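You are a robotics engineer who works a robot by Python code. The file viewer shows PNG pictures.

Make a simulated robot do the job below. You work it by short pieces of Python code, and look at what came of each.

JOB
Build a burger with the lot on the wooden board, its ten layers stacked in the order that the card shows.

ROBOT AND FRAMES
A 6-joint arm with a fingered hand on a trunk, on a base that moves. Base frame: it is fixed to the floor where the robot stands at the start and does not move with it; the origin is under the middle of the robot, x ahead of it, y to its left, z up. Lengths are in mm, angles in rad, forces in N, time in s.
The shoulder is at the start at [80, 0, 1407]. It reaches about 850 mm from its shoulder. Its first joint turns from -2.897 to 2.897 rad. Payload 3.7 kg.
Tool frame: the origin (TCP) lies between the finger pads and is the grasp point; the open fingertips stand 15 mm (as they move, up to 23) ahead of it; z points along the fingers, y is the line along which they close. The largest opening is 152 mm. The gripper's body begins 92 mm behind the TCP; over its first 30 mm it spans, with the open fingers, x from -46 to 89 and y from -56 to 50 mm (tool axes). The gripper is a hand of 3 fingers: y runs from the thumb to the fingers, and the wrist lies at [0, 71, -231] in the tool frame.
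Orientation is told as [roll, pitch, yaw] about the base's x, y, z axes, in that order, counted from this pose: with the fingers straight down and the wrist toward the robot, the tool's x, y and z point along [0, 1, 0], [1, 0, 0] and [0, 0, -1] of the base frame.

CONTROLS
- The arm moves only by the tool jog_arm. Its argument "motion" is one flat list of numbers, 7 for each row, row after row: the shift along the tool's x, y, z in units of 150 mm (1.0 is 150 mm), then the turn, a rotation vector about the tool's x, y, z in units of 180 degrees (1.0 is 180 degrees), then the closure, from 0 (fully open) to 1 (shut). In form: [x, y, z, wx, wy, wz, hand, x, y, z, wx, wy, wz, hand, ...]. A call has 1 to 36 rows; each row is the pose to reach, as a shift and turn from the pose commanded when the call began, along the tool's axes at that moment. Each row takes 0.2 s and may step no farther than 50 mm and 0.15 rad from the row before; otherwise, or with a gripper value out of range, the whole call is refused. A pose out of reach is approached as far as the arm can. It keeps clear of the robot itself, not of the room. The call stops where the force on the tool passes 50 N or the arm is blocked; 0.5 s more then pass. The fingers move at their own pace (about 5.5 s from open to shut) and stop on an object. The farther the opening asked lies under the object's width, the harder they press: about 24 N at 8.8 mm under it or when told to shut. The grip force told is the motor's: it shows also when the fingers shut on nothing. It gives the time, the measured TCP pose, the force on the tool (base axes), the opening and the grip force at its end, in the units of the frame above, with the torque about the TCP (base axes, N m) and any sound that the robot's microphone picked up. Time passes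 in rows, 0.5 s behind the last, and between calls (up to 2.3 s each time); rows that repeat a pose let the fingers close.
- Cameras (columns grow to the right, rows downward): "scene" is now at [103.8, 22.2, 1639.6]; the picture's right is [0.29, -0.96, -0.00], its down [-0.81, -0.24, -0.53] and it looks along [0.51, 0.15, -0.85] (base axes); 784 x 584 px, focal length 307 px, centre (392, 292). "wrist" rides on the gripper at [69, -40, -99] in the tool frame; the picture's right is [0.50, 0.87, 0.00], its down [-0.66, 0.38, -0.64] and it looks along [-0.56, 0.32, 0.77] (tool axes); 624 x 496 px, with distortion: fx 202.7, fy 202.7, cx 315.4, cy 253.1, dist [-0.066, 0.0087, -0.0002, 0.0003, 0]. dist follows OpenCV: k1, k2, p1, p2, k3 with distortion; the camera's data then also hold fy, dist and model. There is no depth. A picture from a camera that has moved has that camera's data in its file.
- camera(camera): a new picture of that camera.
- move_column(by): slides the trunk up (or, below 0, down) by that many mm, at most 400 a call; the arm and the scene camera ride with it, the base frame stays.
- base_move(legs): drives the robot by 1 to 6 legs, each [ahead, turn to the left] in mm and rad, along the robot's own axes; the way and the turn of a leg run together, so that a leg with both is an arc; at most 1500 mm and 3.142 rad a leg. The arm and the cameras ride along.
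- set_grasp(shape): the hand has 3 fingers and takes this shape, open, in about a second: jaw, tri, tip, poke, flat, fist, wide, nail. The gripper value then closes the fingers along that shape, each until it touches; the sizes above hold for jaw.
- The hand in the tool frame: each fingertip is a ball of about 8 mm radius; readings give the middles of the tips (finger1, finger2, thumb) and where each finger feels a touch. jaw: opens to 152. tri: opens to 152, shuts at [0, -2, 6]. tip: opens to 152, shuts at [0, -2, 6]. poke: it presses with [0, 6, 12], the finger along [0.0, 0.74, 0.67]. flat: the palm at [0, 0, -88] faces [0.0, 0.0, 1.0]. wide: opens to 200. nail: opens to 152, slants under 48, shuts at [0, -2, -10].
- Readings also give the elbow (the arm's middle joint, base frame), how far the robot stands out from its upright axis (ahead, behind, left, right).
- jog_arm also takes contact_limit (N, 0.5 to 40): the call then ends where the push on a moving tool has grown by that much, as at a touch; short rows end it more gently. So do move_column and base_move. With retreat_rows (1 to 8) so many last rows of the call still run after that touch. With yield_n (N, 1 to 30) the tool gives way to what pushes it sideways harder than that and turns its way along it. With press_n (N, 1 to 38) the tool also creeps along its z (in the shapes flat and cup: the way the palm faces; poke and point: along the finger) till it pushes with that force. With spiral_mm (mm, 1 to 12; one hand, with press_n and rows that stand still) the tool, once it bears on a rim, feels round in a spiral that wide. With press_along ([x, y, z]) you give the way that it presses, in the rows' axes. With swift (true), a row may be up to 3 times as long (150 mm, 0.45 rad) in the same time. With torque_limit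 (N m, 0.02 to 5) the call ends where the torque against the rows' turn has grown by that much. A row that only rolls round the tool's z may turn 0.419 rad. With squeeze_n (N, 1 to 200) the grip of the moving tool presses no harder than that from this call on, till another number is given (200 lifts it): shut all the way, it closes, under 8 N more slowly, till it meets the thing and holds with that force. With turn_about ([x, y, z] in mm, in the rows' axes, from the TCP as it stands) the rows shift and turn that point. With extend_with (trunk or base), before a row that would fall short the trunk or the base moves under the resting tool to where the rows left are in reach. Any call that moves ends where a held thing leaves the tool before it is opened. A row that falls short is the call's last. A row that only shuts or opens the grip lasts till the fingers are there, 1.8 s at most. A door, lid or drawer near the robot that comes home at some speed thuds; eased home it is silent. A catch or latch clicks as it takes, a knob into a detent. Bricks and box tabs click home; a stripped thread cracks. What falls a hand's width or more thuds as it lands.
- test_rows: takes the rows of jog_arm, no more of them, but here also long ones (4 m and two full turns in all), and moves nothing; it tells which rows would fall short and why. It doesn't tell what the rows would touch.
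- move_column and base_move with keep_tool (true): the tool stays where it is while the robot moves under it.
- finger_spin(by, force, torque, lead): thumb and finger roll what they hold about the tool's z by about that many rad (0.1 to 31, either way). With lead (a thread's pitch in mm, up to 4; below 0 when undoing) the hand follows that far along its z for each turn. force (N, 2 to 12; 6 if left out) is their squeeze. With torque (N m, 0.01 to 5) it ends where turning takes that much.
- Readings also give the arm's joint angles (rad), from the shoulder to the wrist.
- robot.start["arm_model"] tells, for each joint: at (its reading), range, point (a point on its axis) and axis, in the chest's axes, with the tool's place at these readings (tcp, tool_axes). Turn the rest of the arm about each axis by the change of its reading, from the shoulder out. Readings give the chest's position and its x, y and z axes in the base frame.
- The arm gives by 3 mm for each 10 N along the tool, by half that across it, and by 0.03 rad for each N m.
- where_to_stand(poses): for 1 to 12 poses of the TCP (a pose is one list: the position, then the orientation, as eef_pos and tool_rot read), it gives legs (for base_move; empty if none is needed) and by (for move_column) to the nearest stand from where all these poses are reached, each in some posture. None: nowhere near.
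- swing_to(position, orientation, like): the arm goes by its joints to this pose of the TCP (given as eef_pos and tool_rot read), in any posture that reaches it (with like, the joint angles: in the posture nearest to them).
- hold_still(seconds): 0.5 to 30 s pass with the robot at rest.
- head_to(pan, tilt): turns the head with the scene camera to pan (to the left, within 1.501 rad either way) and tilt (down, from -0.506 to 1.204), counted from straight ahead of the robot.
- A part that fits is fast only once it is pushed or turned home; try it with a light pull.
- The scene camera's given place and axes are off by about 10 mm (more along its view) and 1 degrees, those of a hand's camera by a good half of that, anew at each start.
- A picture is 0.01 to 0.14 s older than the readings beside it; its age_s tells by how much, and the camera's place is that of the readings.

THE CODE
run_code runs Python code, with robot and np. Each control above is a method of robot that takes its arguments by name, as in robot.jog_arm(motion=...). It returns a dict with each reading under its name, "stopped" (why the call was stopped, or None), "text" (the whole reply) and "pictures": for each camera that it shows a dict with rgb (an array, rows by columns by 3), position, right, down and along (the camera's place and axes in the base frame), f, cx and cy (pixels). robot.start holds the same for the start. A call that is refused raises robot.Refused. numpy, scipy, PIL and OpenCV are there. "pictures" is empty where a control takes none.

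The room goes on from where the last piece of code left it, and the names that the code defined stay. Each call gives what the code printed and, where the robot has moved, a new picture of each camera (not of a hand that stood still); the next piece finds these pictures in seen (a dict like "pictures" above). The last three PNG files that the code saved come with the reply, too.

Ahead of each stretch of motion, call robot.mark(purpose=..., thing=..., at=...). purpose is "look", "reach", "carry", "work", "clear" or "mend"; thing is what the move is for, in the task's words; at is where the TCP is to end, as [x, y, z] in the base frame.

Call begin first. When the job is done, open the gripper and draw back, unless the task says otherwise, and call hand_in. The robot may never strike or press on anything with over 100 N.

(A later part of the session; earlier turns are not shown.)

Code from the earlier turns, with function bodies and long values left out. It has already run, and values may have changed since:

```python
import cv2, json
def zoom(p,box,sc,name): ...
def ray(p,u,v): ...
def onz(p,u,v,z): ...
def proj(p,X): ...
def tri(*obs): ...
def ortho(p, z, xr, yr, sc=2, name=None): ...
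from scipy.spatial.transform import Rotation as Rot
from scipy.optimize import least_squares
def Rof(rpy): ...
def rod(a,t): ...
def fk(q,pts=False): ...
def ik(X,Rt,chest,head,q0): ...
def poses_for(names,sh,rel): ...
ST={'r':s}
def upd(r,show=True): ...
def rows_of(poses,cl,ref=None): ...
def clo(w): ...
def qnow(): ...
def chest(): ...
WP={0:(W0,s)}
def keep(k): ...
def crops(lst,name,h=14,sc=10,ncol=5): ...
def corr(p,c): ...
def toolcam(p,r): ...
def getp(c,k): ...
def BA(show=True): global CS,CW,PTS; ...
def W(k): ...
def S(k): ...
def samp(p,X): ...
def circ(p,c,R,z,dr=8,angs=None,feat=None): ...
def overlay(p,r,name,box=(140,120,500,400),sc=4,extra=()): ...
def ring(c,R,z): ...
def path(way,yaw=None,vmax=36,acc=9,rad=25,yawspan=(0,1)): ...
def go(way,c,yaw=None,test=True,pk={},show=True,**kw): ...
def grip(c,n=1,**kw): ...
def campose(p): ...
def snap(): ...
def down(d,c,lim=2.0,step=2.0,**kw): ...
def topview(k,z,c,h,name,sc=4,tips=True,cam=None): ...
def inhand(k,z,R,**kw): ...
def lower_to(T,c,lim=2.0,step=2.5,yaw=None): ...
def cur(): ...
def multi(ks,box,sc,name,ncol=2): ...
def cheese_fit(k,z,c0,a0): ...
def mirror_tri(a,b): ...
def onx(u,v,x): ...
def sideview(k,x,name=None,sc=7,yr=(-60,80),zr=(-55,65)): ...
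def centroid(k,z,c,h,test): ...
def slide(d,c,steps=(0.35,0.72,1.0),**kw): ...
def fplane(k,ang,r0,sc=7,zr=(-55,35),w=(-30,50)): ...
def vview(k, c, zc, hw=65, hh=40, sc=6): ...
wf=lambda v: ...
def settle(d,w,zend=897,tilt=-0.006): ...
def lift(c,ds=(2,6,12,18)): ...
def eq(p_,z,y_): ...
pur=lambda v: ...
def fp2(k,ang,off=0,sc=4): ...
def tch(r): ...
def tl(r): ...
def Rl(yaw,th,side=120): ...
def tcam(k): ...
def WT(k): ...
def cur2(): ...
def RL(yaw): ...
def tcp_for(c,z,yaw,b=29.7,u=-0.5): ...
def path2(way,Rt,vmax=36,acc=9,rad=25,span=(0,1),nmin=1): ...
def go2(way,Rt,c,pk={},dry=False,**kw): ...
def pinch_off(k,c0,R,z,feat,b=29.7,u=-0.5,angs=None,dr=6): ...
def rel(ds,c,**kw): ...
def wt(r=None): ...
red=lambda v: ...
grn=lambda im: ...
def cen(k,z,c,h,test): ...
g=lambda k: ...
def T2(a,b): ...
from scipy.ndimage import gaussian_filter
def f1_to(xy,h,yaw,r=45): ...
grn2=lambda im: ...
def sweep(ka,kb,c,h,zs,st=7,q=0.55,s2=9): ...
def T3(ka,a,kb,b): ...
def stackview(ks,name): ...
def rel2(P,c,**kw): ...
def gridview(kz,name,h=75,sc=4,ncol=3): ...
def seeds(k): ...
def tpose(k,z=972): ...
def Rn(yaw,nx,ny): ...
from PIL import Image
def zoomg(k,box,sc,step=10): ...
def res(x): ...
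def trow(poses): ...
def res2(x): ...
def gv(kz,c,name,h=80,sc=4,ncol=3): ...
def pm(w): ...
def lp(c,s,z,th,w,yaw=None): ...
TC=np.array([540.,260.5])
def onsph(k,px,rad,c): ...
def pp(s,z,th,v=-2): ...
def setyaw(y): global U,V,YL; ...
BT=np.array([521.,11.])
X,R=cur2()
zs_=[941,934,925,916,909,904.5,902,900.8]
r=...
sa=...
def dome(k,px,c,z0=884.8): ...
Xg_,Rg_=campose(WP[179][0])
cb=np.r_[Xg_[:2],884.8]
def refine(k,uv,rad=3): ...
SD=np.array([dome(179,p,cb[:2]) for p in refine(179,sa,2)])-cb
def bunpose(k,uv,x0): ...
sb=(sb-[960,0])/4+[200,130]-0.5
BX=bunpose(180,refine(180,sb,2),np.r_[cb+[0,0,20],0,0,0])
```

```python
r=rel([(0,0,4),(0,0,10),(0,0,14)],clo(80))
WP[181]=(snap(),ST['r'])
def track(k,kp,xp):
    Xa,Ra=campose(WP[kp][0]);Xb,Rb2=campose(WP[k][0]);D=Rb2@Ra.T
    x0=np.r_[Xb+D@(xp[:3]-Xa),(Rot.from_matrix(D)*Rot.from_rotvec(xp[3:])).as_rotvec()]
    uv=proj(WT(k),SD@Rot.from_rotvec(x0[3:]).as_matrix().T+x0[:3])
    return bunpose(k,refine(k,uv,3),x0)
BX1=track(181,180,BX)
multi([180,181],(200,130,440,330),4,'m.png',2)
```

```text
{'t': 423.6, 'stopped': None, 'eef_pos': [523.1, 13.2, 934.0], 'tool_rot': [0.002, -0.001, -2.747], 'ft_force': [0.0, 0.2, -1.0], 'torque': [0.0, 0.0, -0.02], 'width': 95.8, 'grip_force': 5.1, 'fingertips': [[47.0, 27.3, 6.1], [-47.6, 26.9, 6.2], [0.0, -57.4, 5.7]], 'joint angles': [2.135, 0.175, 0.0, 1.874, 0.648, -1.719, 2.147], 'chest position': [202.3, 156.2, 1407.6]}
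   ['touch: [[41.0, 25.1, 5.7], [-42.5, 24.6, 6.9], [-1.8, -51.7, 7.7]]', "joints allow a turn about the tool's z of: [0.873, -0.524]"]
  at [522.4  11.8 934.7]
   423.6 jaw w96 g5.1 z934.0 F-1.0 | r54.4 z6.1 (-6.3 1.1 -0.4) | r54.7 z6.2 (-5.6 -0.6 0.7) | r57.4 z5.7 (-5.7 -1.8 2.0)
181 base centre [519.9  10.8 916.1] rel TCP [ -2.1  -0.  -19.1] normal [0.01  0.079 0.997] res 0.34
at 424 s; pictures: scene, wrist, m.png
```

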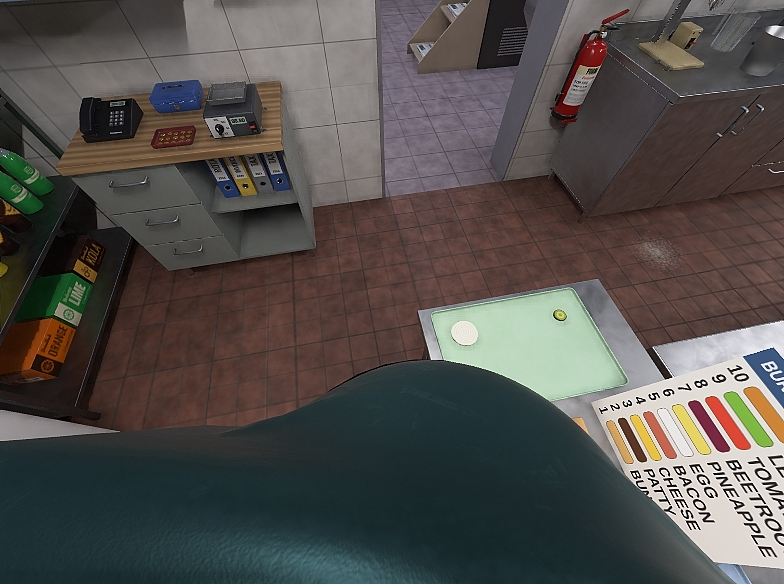

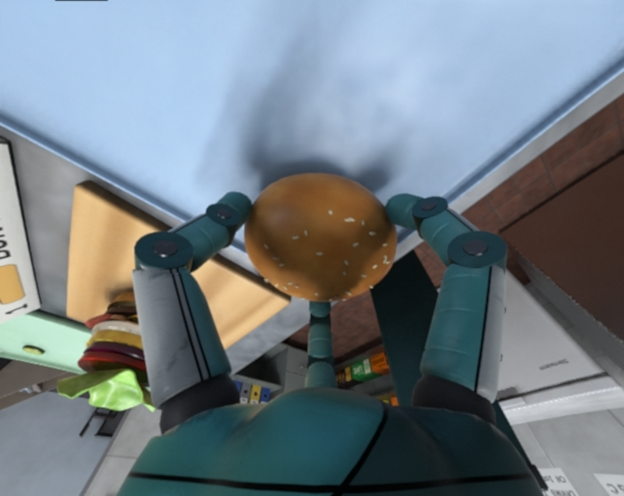

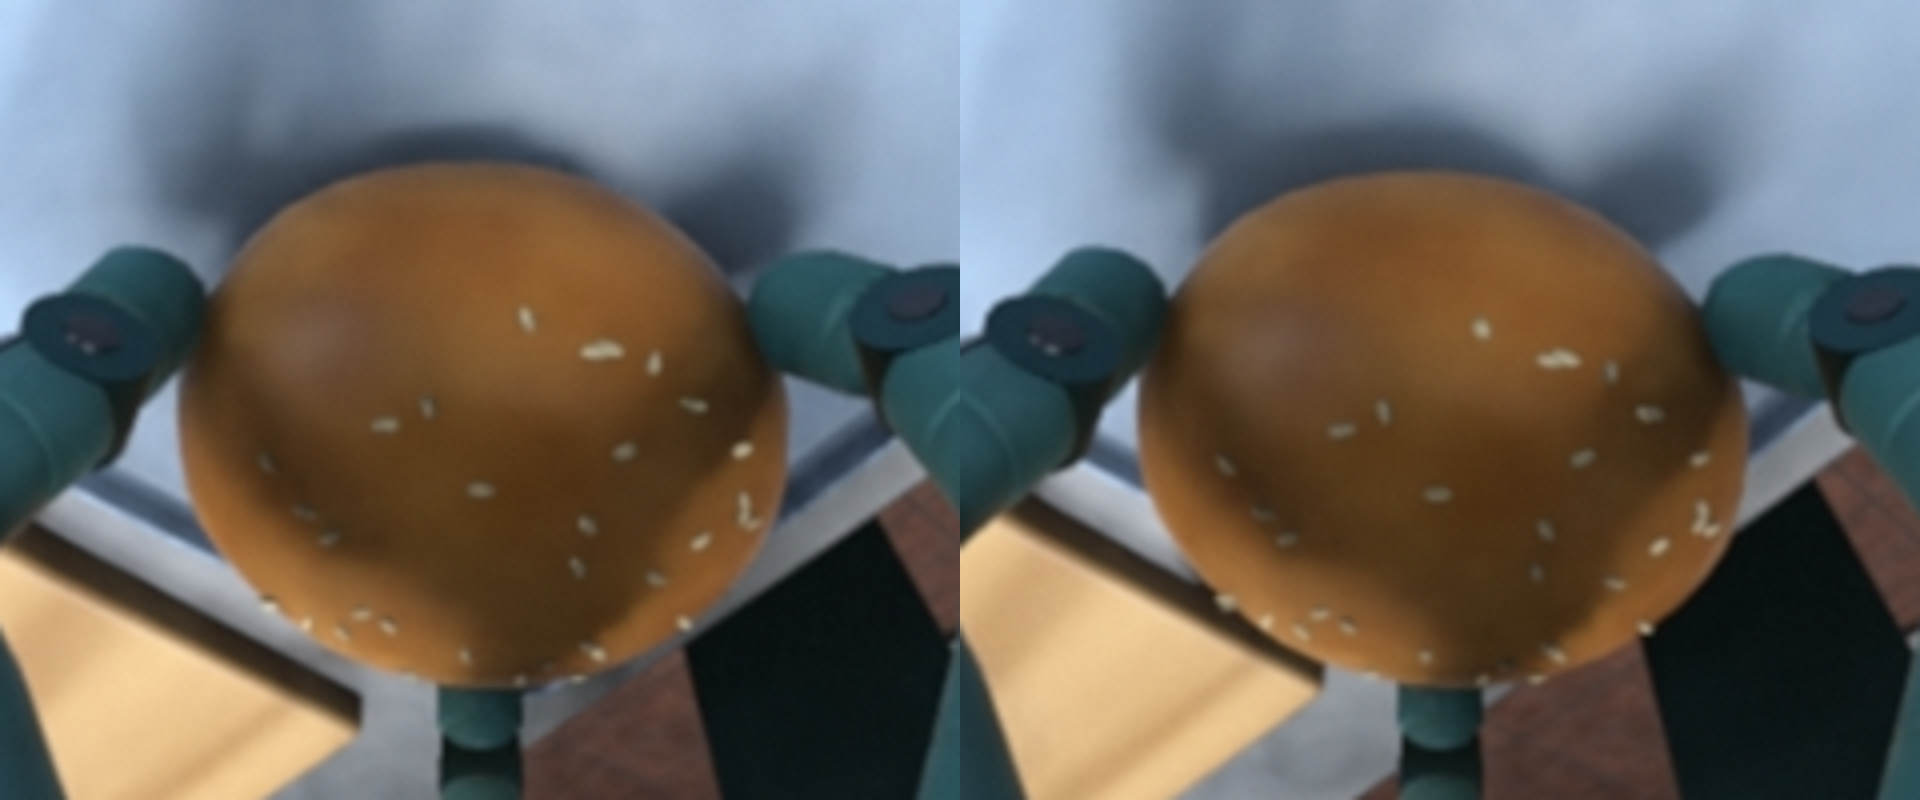

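```python
Rt=Rn(-2.55,0.005,-0.085);Tb=np.array([542.,258.])
X,R=cur2()
way=[[525,60,1020],[538,200,1036],np.r_[Tb,1030]]
go2(way,Rt,clo(80),pk=dict(vmax=40,acc=9,rad=50),dry=True)
r=go2(way,Rt,clo(80),pk=dict(vmax=40,acc=9,rad=50),squeeze_n=3);print(tl(r))
WP[182]=(snap(),ST['r'])
BX2=track(182,181,BX1)
multi([181,182],(200,100,440,330),4,'m.png',2)
gv([(177,985),(182,985)],TC,'g.png',h=80,sc=5,ncol=2)
```

```text
11 every row is in reach
fingertips at the last pose, as now bent (base frame): [[545.0, 205.0, 1020.0], [493.0, 284.0, 1027.0], [590.0, 291.0, 1027.0]]
{'t': 426.3, 'stopped': None, 'eef_pos': [541.6, 259.1, 1030.6], 'tool_rot': [-0.077, 0.044, -2.555], 'ft_force': [1.3, 0.4, -0.6], 'torque': [0.02, -0.03, 0.03], 'width': 96.9, 'grip_force': 3.0, 'fingertips': [[48.5, 27.8, 6.2], [-48.4, 27.9, 6.0], [0.0, -57.4, 5.7]], 'joint angles': [1.454, 0.124, 0.0, 2.354, 0.536, -1.866, 2.773], 'chest position': [202.4, 156.5, 1407.6]}
   ['touch: [[42.4, 25.6, 7.4], [-41.7, 25.0, 7.4], [-1.1, -50.9, 8.5]]', "joints allow a turn about the tool's z of: [0.175, -0.349]"]
  at [ 541.8  258.4 1030.1]
426.3 jaw w97 g3.0 z1030.6 F-0.6 | r55.9 z6.2 (-6.4 1.1 1.2) | r55.9 z6.0 (-7.3 -0.8 1.4) | r57.4 z5.7 (-6.5 -1.1 2.8)
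182 base centre [ 539.7  259.4 1010.5] rel TCP [ -2.3   1.5 -19.3] normal [ 0.    -0.026  1.   ] res 0.35
at 426 s; pictures: scene, wrist, m.png, g.png
```

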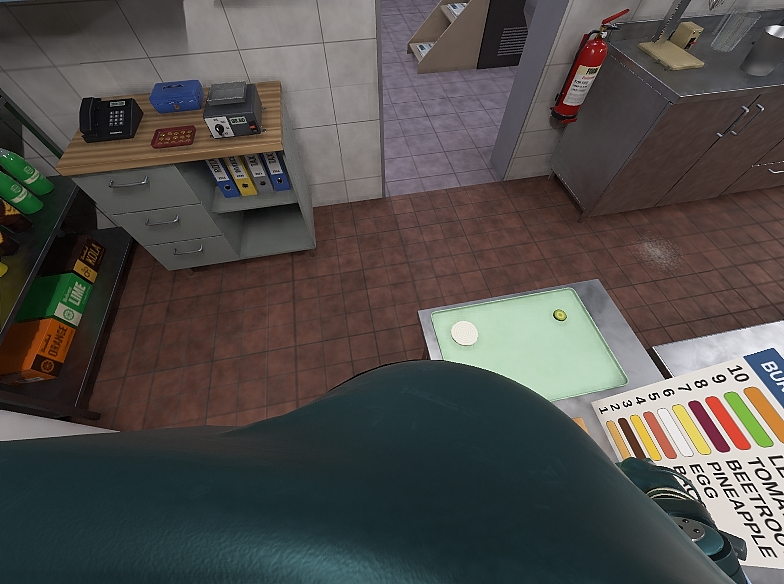

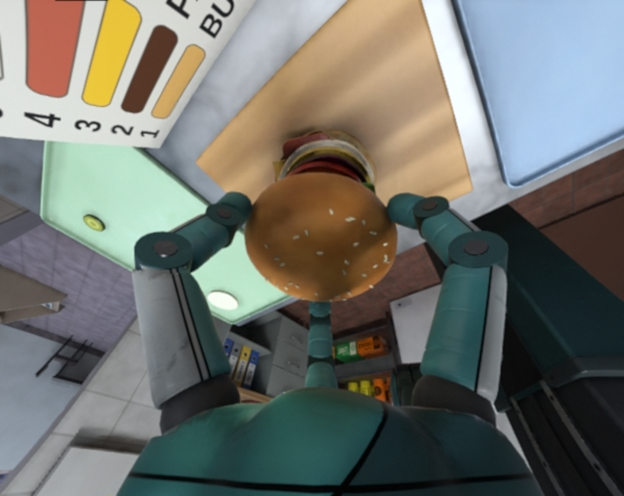

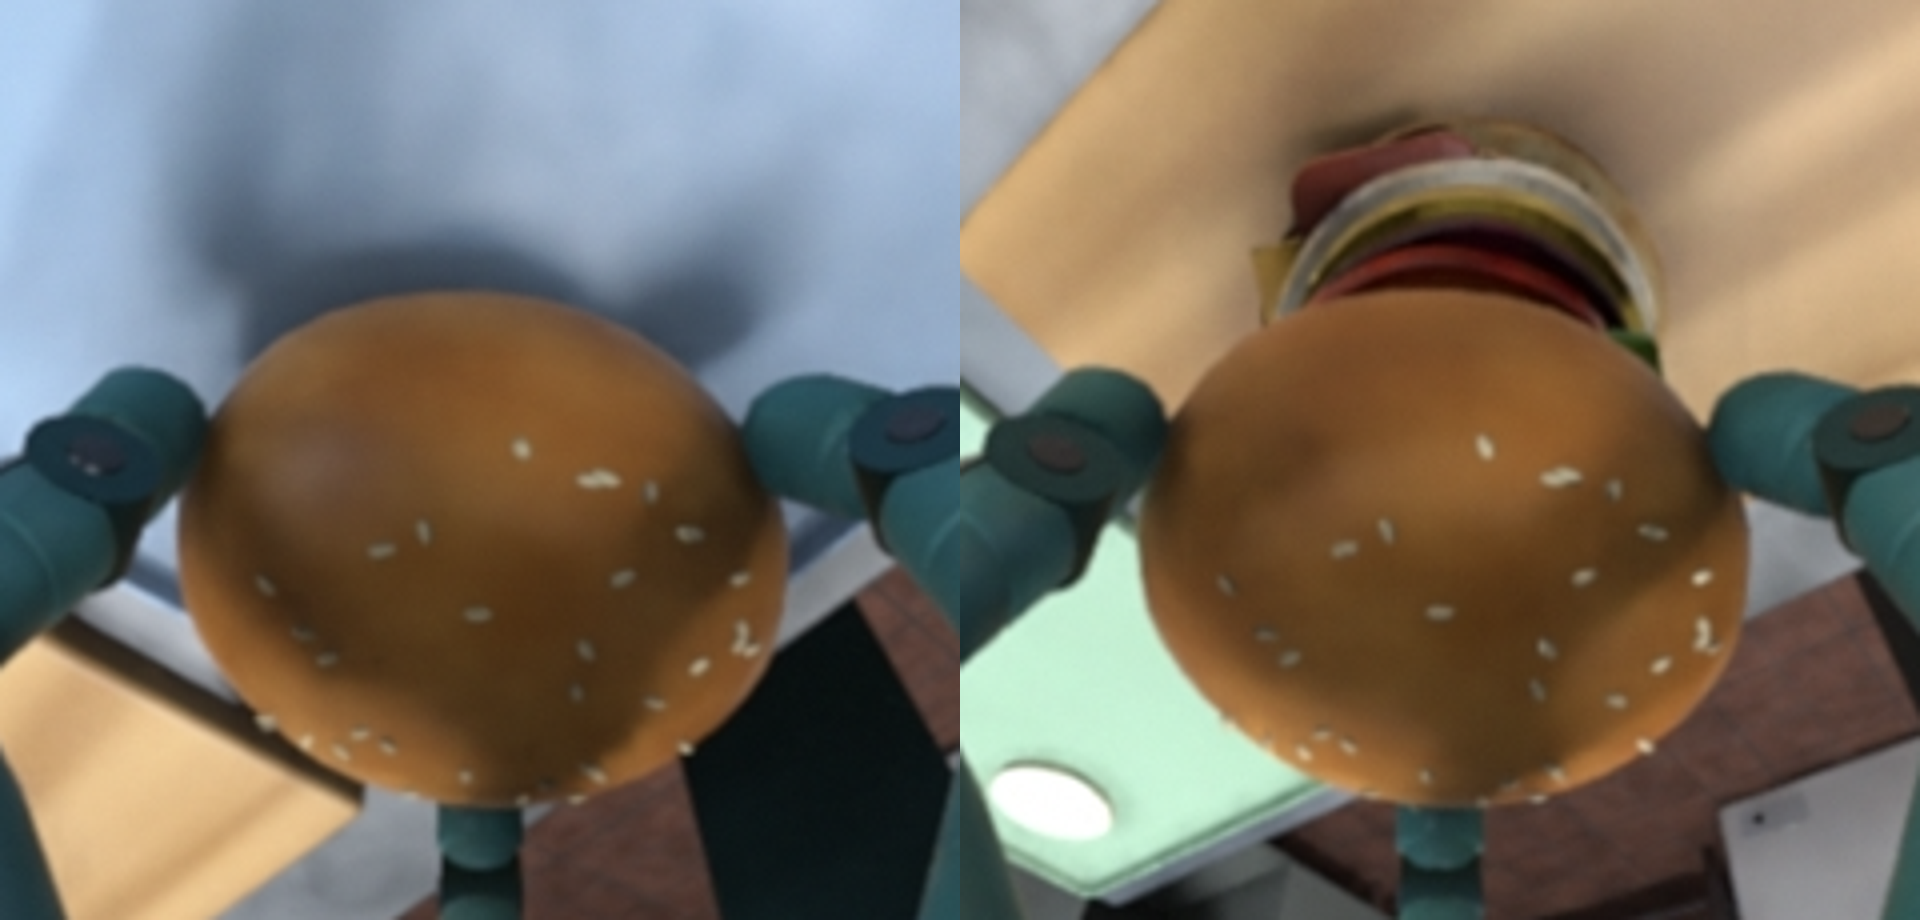

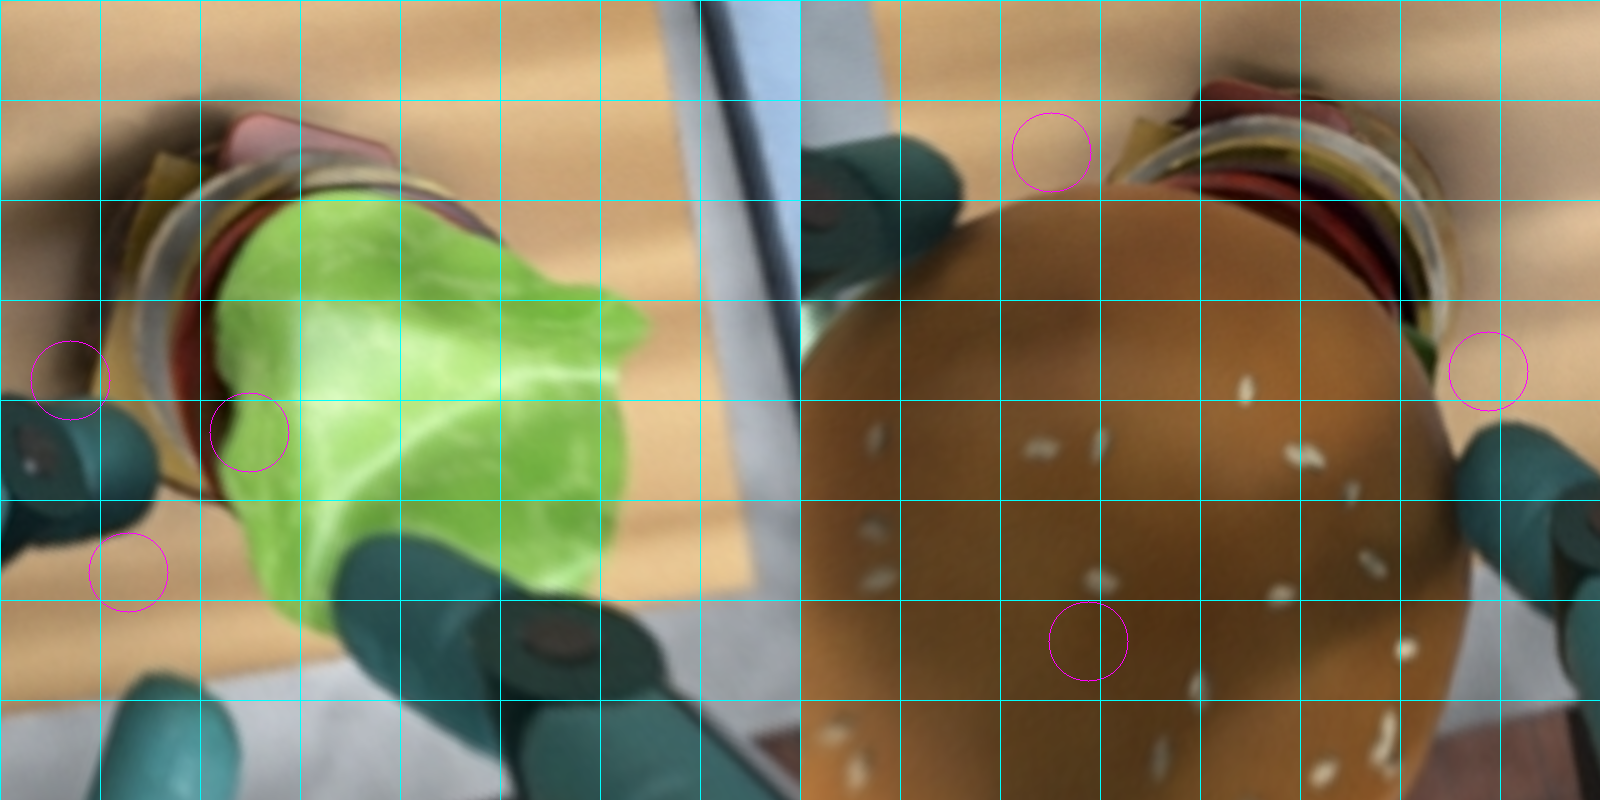

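```python
X,R=cur2();Rt=Rn(-2.55,0.005,-0.062)
P=[(np.r_[X[:2]+[0.5,0.3],z],Rt) for z in (1026,1021,1017,1014,1011,1008.5,1006,1004,1002.5)]
r=rel2(P,clo(80),contact_limit=2)
WP[183]=(snap(),ST['r'])
BX3=track(183,182,BX2)
multi([182,183],(200,100,440,330),4,'m.png',2)
```

```text
{'t': 428.6, 'stopped': None, 'eef_pos': [543.7, 258.9, 1003.0], 'tool_rot': [-0.047, 0.036, -2.551], 'ft_force': [0.1, -0.2, -0.3], 'torque': [0.0, 0.01, 0.03], 'width': 97.0, 'grip_force': 3.1, 'fingertips': [[48.5, 27.8, 6.2], [-48.4, 27.9, 6.0], [0.0, -57.4, 5.7]], 'joint angles': [1.429, 0.063, 0.0, 2.307, 0.483, -1.761, 2.707], 'chest position': [202.3, 156.3, 1407.6]}
   ['touch: [[42.0, 26.0, 7.1], [-41.5, 25.1, 7.2], [-0.9, -50.5, 7.7]]', "joints allow a turn about the tool's z of: [0.349, -0.524]"]
  at [ 543.9  257.7 1003.4]
   428.6 jaw w97 g3.1 z1003.0 F-0.3 | r55.9 z6.2 (-6.5 1.7 0.9) | r55.9 z6.0 (-7.4 -1.0 1.2) | r57.4 z5.7 (-6.9 -0.9 2.0)
183 base centre [542.4 257.8 984.6] rel TCP [ -1.6   0.8 -19.1] normal [-0.017  0.005  1.   ] res 0.34
at 429 s; pictures: scene, wrist, m.png
```

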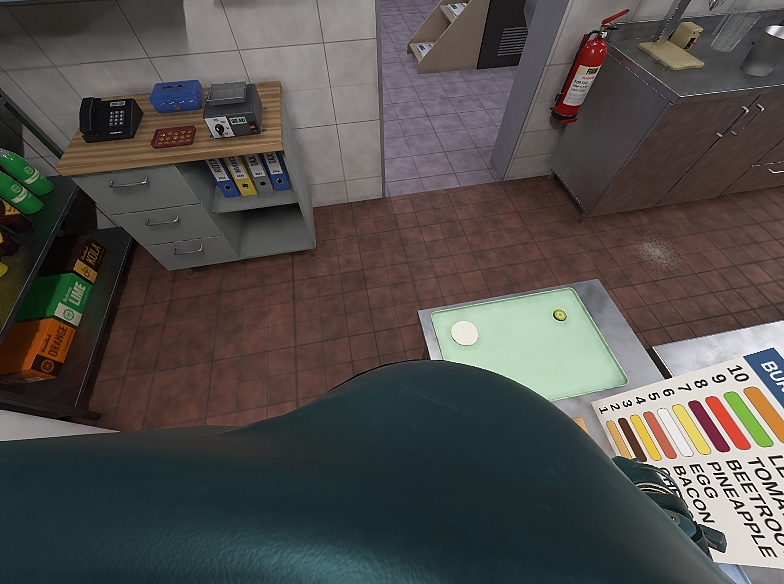

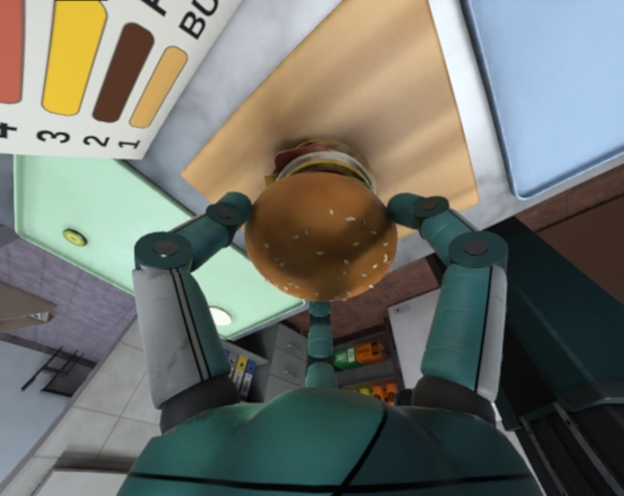

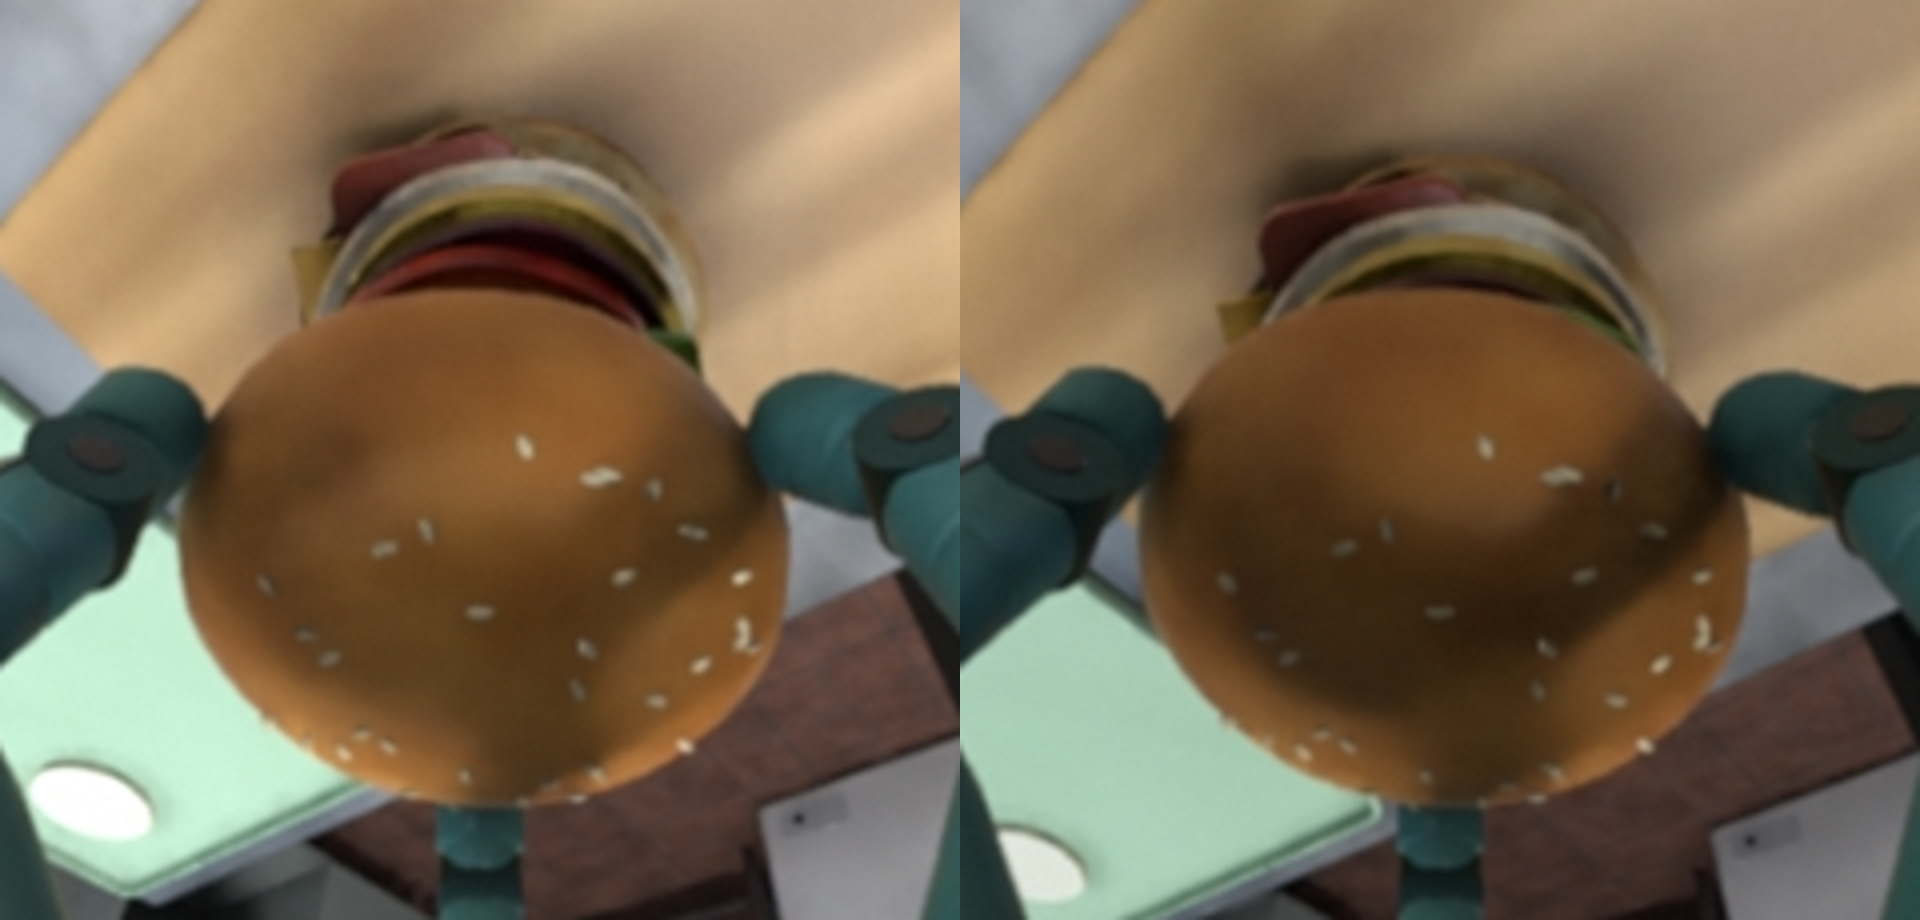

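```python
r=rel([(-0.5,0.4,-1.5),(-1,0.8,-3),(-1.2,1,-4.2),(-1.2,1,-5.2),(-1.2,1,-6.2),(-1.2,1,-6.2),(-1.2,1,-6.2)],clo(80),contact_limit=1.8)
WP[184]=(snap(),ST['r'])
BX4=track(184,183,BX3)
multi([183,184],(200,100,440,330),4,'m.png',2)
```

```text
{'t': 430.5, 'stopped': None, 'eef_pos': [540.9, 259.3, 996.4], 'tool_rot': [-0.047, 0.036, -2.551], 'ft_force': [-0.1, -0.1, -0.3], 'torque': [0.0, 0.01, -0.03], 'width': 97.0, 'grip_force': 3.4, 'fingertips': [[48.5, 27.8, 6.2], [-48.4, 27.9, 6.0], [0.0, -57.4, 5.7]], 'joint angles': [1.428, 0.045, 0.0, 2.297, 0.48, -1.737, 2.695], 'chest position': [202.3, 156.3, 1407.6]}
   ['mean force: [-0.21, 0.08, 0.01]', 'touch: [[42.4, 25.9, 7.0], [-41.6, 24.8, 7.1], [-0.9, -50.4, 7.7]]', "joints allow a turn about the tool's z of: [0.349, -0.524]"]
  at [540.3 259.4 997.4]
   430.5 jaw w97 g3.4 z996.4 F-0.3 | r55.9 z6.2 (-6.2 1.4 0.8) | r55.9 z6.0 (-7.4 -0.7 1.1) | r57.4 z5.7 (-7.0 -0.9 2.0)
184 base centre [538.2 260.4 979. ] rel TCP [ -1.7   0.9 -19.1] normal [-0.018  0.002  1.   ] res 0.29
at 430 s; pictures: scene, wrist, m.png
```

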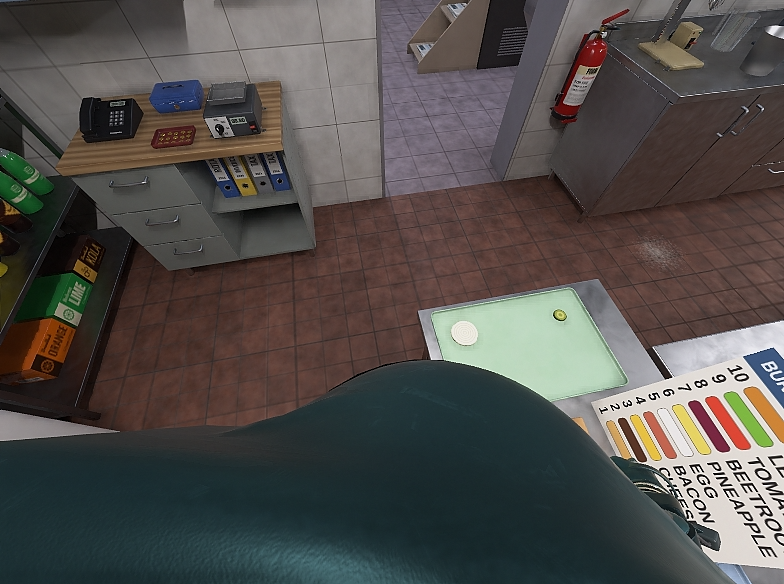

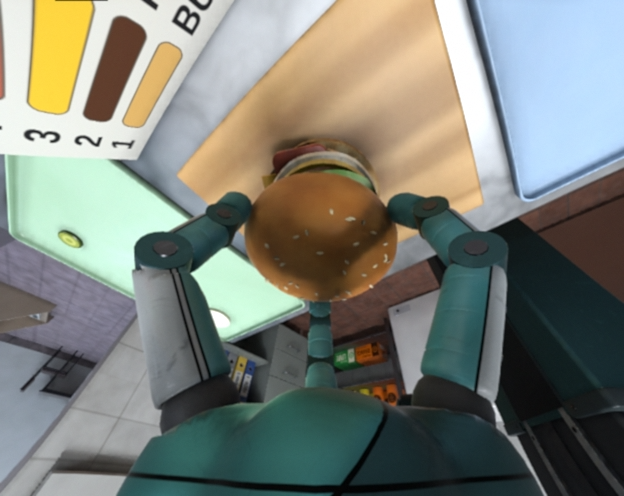

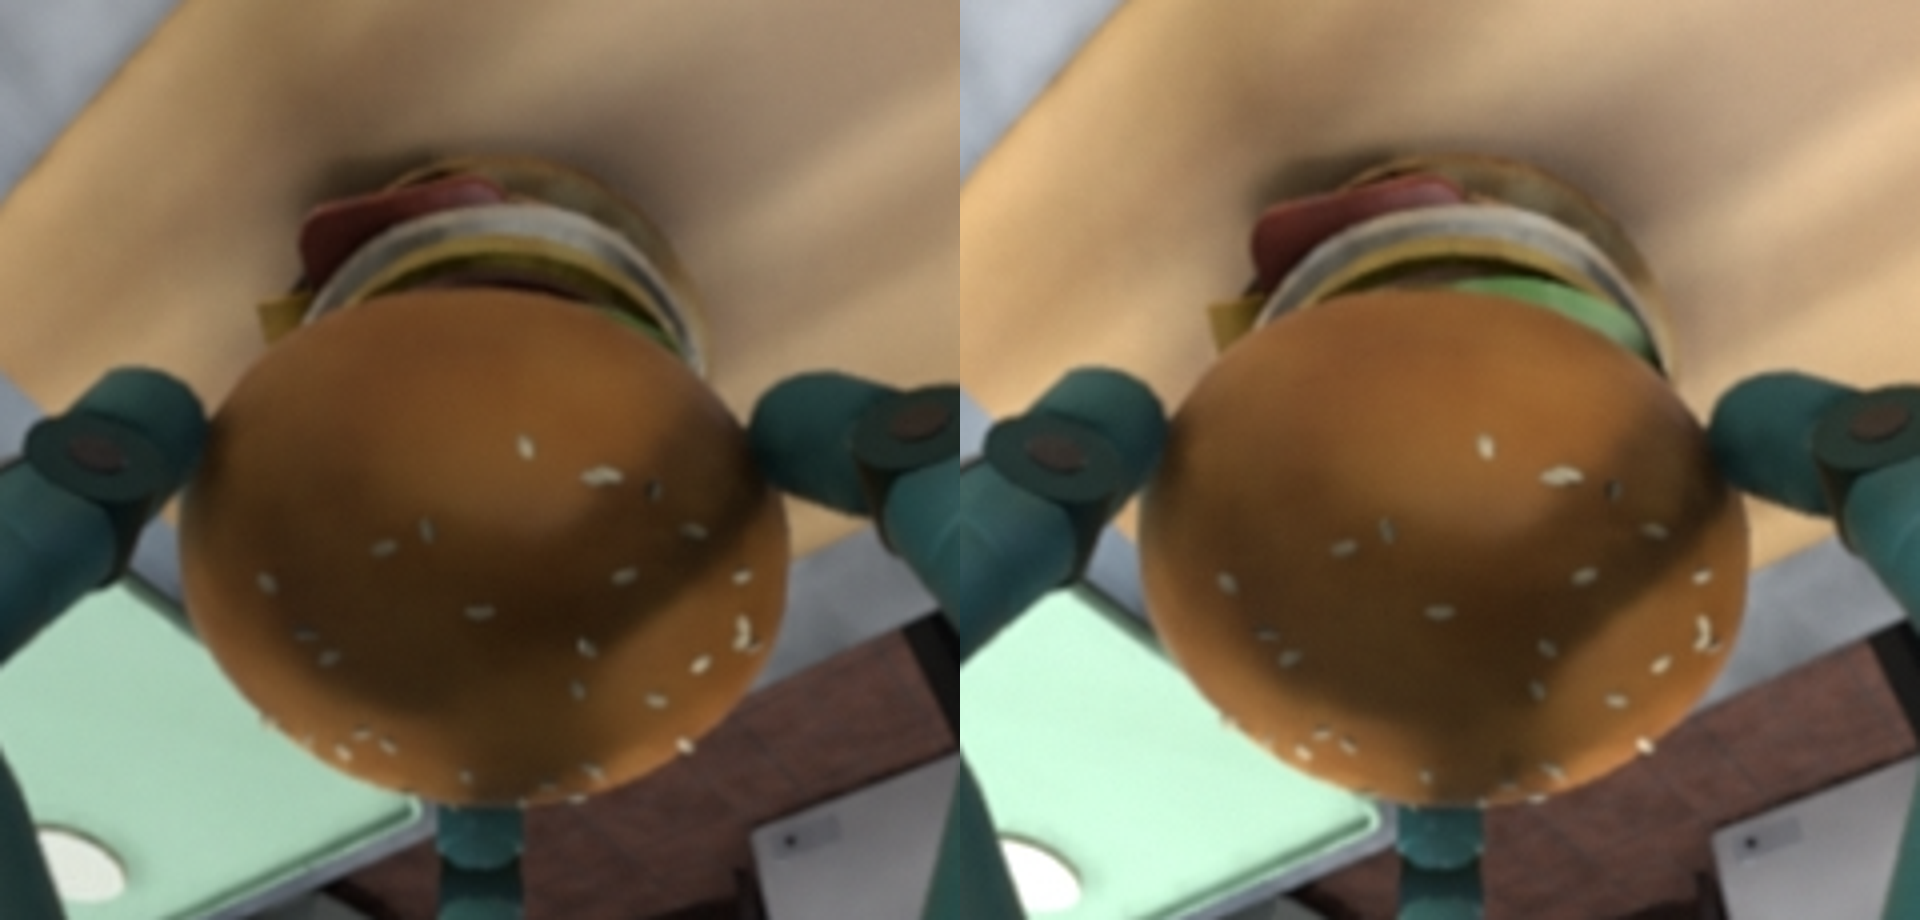

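```python
r=rel([(0.6,-0.3,-0.8),(1.1,-0.5,-1.6),(1.1,-0.5,-1.6)],clo(80),contact_limit=1.6)
robot.mark(purpose='clear',thing='bun top',at=[520,120,1075])
r=grip(clo(124),1)
WP[185]=(snap(),ST['r'])
BX5=track(185,184,BX4)
multi([184,185],(200,100,440,330),4,'m.png',2)
X,R=cur2()
for Rt in (Rn(-2.55,0,-0.06),Rn(-2.55,-0.1,-0.06),Rn(-2.5,-0.15,-0.1)):
    go2([X+[0,0,52],X+[-5,-60,62],[530,130,1050]],Rt,clo(124),pk=dict(vmax=22,acc=5,rad=12,span=(0.1,0.6)),dry=True)
```

```text
{'t': 431.6, 'stopped': None, 'eef_pos': [541.5, 259.8, 995.0], 'tool_rot': [-0.047, 0.036, -2.551], 'ft_force': [-0.1, -0.8, 0.0], 'torque': [0.01, 0.0, 0.01], 'width': 97.0, 'grip_force': 2.6, 'fingertips': [[48.5, 27.8, 6.2], [-48.4, 27.9, 6.0], [0.0, -57.4, 5.7]], 'joint angles': [1.428, 0.042, 0.0, 2.292, 0.48, -1.73, 2.691], 'chest position': [202.3, 156.3, 1407.6]}
   ['touch: [[41.9, 25.9, 7.4], [-42.2, 25.2, 6.8], [-0.5, -50.5, 7.6]]', "joints allow a turn about the tool's z of: [0.349, -0.524]"]
  at [541.5 258.4 995.4]
   431.6 jaw w97 g2.6 z995.0 F0.0 | r55.9 z6.2 (-6.7 1.7 1.2) | r55.9 z6.0 (-6.7 -0.8 0.8) | r57.4 z5.7 (-6.9 -0.5 1.9)
{'t': 433.1, 'stopped': None, 'eef_pos': [541.5, 259.8, 995.2], 'tool_rot': [-0.047, 0.036, -2.551], 'ft_force': [-0.8, -0.1, -0.3], 'torque': [-0.01, 0.0, 0.02], 'width': 121.6, 'grip_force': 0.1, 'fingertips': [[60.3, 35.3, 5.6], [-60.0, 35.5, 6.2], [-0.6, -69.9, 5.7]], 'joint angles': [1.428, 0.042, 0.0, 2.293, 0.48, -1.731, 2.691], 'chest position': [202.3, 156.3, 1407.6]}
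   ['mean force: [-0.16, 0.0, 0.08]', "joints allow a turn about the tool's z of: [0.349, -0.524]"]
185 base centre [533.3 261.1 975.2] rel TCP [ -8.2   3.6 -20.7] normal [ 0.075 -0.039  0.996] res 1.46
12 would fall short: row 8, 9, 10, 11, 12 (row 8: joint 5 at its end (1 is at the shoulder); short by 20.0 mm and 0.0 rad; the last pose is in reach with the trunk moved by 50.0 mm; with extend_with the robot looks for a place from which the rows are in reach)
fingertips at the last pose, as now bent (base frame): [[535.0, 62.0, 1039.0], [468.0, 161.0, 1046.0], [589.0, 170.0, 1046.0]]
12 every row is in reach
fingertips at the last pose, as now bent (base frame): [[536.0, 62.0, 1040.0], [469.0, 162.0, 1039.0], [589.0, 170.0, 1051.0]]
12 every row is in reach
fingertips at the last pose, as now bent (base frame): [[540.0, 63.0, 1038.0], [468.0, 159.0, 1037.0], [587.0, 173.0, 1056.0]]
at 433 s; pictures: scene, wrist, m.png
```

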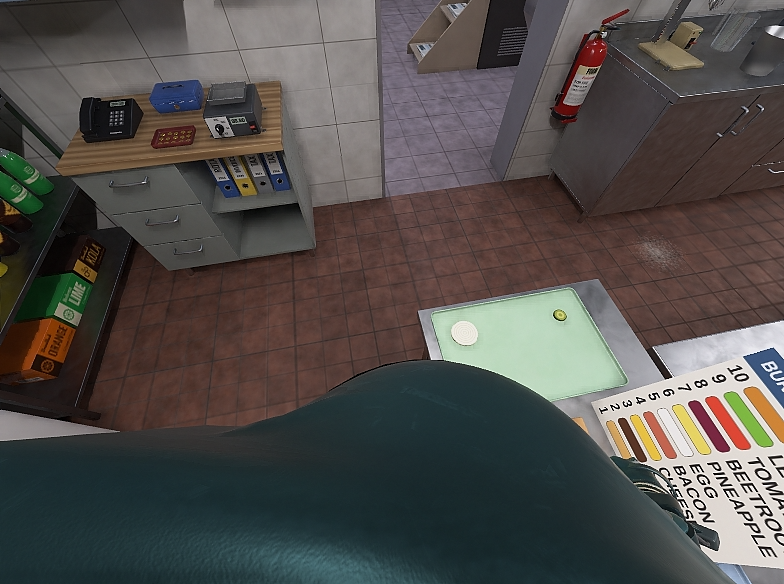

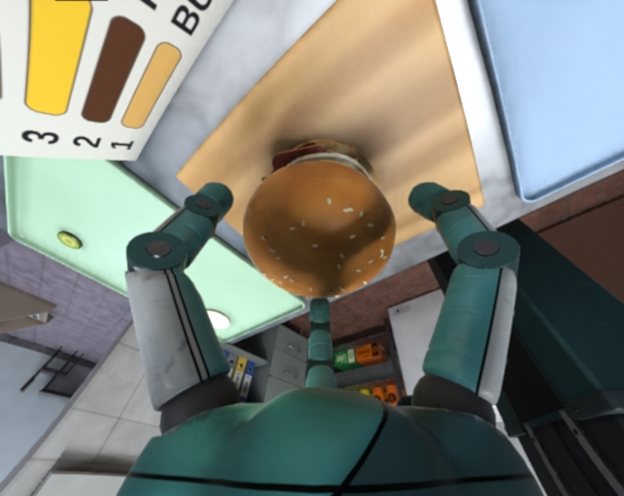

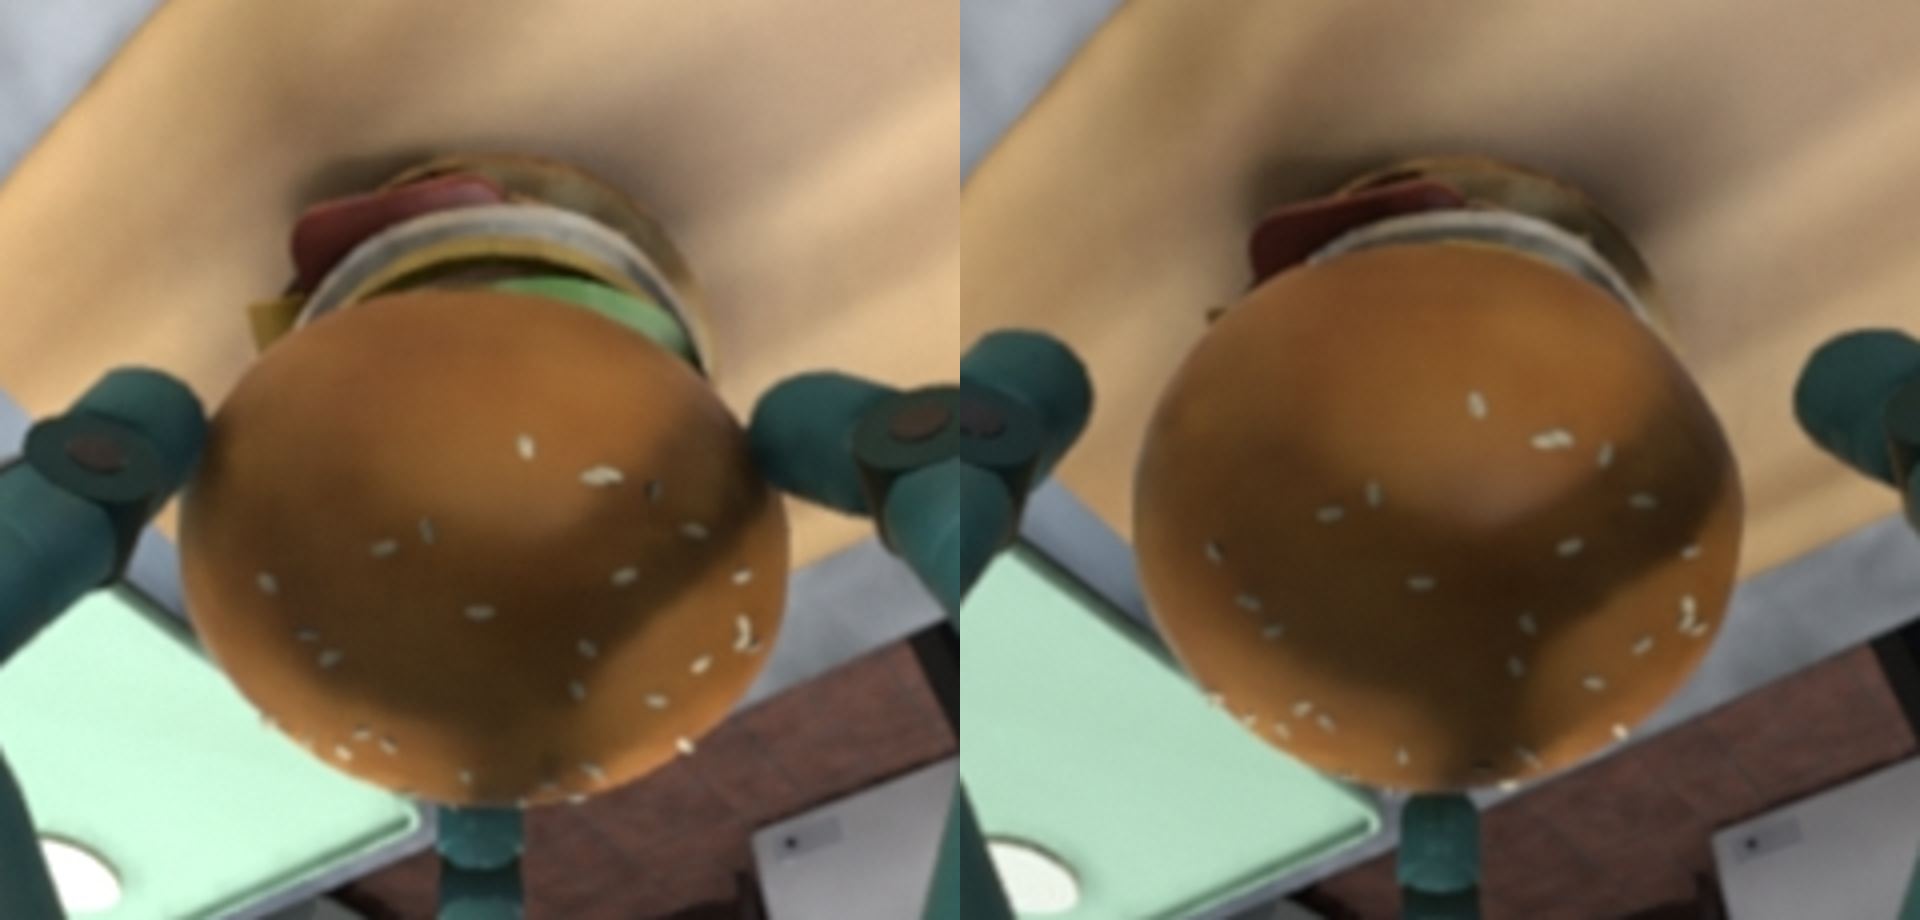

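```python
sc_=np.array([(1477,405),(1605,455),(1643,501),(1374,494),(1330,514),(1421,583),(1569,546),(1527,623),(1515,666),(1594,683),(1643,646),(1215,551),(1249,602),(1273,631),(1326,723),(1302,709),(1403,755),(1621,732)],float)
sc_=(sc_-[960,0])/4+[200,100]-0.5
BX5=bunpose(185,refine(185,sc_,2),BX4)
WP[186]=(snap(),ST['r']);BX6=track(186,185,BX5)
```

```text
185 base centre [543.6 259.9 975. ] rel TCP [  2.    2.4 -20.9] normal [ 0.008 -0.015  1.   ] res 0.15
186 base centre [543.6 259.8 975.1] rel TCP [  2.1   2.3 -20.8] normal [ 0.007 -0.01   1.   ] res 0.15
at 433 s; pictures: none, as the robot has not moved
```

```python
def camat(Xn,Rn_):
    p=dict(WT(186));Xa,Ra=campose(WP[186][0]);D=Rn_@Ra.T
    p['position']=Xn+D@(p['position']-Xa)
    for k_ in ('right','down','along'): p[k_]=D@np.array(p[k_])
    return p
X,R=cur2()
for Xe,Re in (([520,90,1010],Rn(-2.5,-0.1,-0.1)),([500,80,1000],Rn(-2.55,-0.12,-0.12)),([520,70,990],Rn(-2.55,-0.12,-0.15))):
    p=camat(np.array(Xe,float),Re);print(p['position'].round(0),proj(p,np.array([[540,258,896],[540,258,1015],[487,258,900],[487,258,985],[593,258,985]],float)).round(0).tolist())
    go2([X+[0,0,54],X+[-8,-100,60],Xe],Re,clo(124),pk=dict(vmax=24,acc=5,rad=14,span=(0.1,0.6)),dry=True)
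```

```text
[ 589.   47. 1120.] [[212.0, 220.0], [146.0, 281.0], [234.0, 252.0], [201.0, 295.0], [127.0, 218.0]]
14 every row is in reach
fingertips at the last pose, as now bent (base frame): [[530.0, 23.0, 998.0], [458.0, 119.0, 1000.0], [577.0, 133.0, 1013.0]]
[ 565.   31. 1110.] [[201.0, 218.0], [125.0, 279.0], [225.0, 250.0], [187.0, 293.0], [106.0, 215.0]]
15 every row is in reach
fingertips at the last pose, as now bent (base frame): [[506.0, 13.0, 986.0], [439.0, 112.0, 990.0], [559.0, 120.0, 1005.0]]
[ 585.   18. 1099.] [[206.0, 233.0], [133.0, 298.0], [228.0, 263.0], [192.0, 309.0], [115.0, 238.0]]
15 every row is in reach
fingertips at the last pose, as now bent (base frame): [[526.0, 3.0, 974.0], [459.0, 102.0, 981.0], [579.0, 110.0, 996.0]]
at 433 s; pictures: scene, wrist
```

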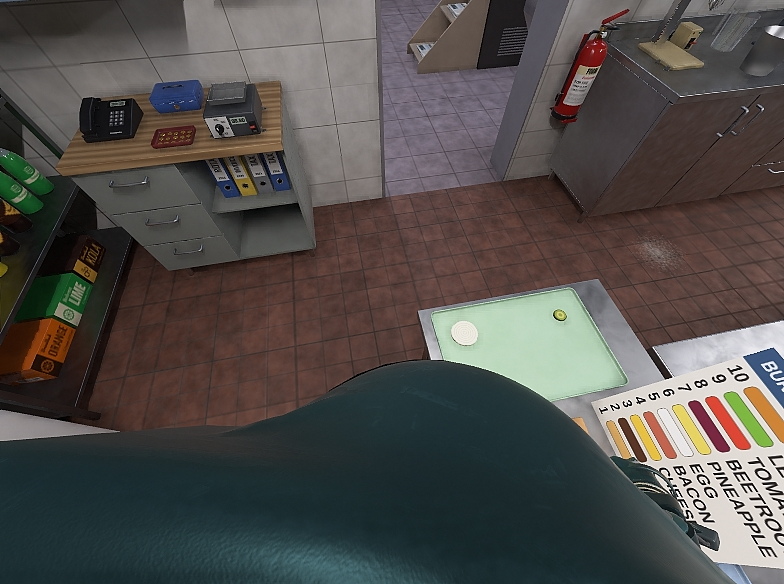

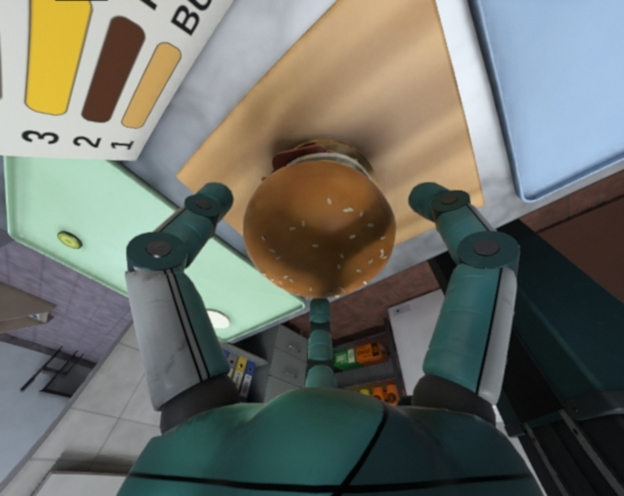

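```python
mask=np.zeros((496,624),np.uint8)
for poly in ([(215,183),(235,200),(195,275),(235,385),(240,410),(150,430),(125,250),(160,228)],[(425,183),(470,200),(520,245),(500,420),(400,410),(445,275),(408,200)],[(306,296),(334,296),(338,395),(302,395)],[(115,496),(160,420),(320,386),(480,420),(520,496)]):
    cv2.fillPoly(mask,[np.array(poly,np.int32)],1)
an=np.radians(np.arange(0,360,30));SPt=np.array([(540+50*np.cos(t),258+50*np.sin(t),z) for t in an for z in (896,925,955,985)]+[(540,258,1015)])
best=[]
for x in (480,520,560,600):
 for y in (90,60,30):
  for z in (960,990,1020):
   for yw in (-2.3,-2.5,-2.7,-2.9,-3.1,-3.3):
    for ny in (0,-0.2,-0.4,-0.6):
     Re=Rn(yw,-0.1,ny);p=camat(np.array([x,y,z],float),Re);uv=proj(p,SPt).round().astype(int)
     ok=(uv[:,0]>5)&(uv[:,0]<618)&(uv[:,1]>5)&(uv[:,1]<490)
     vis=sum(1 for (u,v),o_ in zip(uv,ok) if o_ and not mask[v,u])/len(uv)
     d=p['position']-[540,258,950];el=np.degrees(np.arctan2(d[2],np.hypot(*d[:2])))
     if vis>0.93: best.append((round(el+25*Rot.from_matrix(R.T@Re).magnitude(),1),round(el),x,y,z,yw,ny,round(vis,2)))
best.sort()
for b_ in best[:12]:
    print(b_,end=' ');P=path2([X+[0,0,54],X+[-2,-100,60],b_[2:5]],Rn(b_[5],-0.1,b_[6]),vmax=24,acc=5,rad=14,span=(0.1,0.7));print(trow(P)[:50].replace('\n',' '))
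```

```text
(np.float64(26.7), 12, 600, 30, 960, -2.7, -0.6, 1.0) every row is in reach fingertips at the last pose,
(np.float64(27.0), 15, 600, 30, 960, -2.9, -0.4, 1.0) every row is in reach fingertips at the last pose,
(np.float64(27.1), 11, 600, 30, 960, -2.9, -0.6, 1.0) every row is in reach fingertips at the last pose,
(np.float64(27.5), 11, 560, 30, 960, -2.9, -0.6, 1.0) every row is in reach fingertips at the last pose,
(np.float64(27.7), 14, 600, 60, 960, -2.7, -0.6, 1.0) every row is in reach fingertips at the last pose,
(np.float64(28.0), 12, 600, 60, 960, -2.9, -0.6, 1.0) every row is in reach fingertips at the last pose,
(np.float64(28.3), 16, 600, 60, 960, -2.9, -0.4, 1.0) every row is in reach fingertips at the last pose,
(np.float64(28.4), 19, 600, 90, 960, -2.7, -0.4, 1.0) every row is in reach fingertips at the last pose,
(np.float64(28.5), 12, 560, 60, 960, -2.9, -0.6, 1.0) every row is in reach fingertips at the last pose,
(np.float64(28.8), 16, 560, 60, 960, -2.9, -0.4, 0.96) every row is in reach fingertips at the last pose,
(np.float64(28.9), 15, 600, 90, 960, -2.7, -0.6, 1.0) every row is in reach fingertips at the last pose,
(np.float64(29.2), 10, 560, 30, 960, -3.1, -0.6, 1.0) every row is in reach fingertips at the last pose,
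at 433 s; pictures: scene, wrist
```

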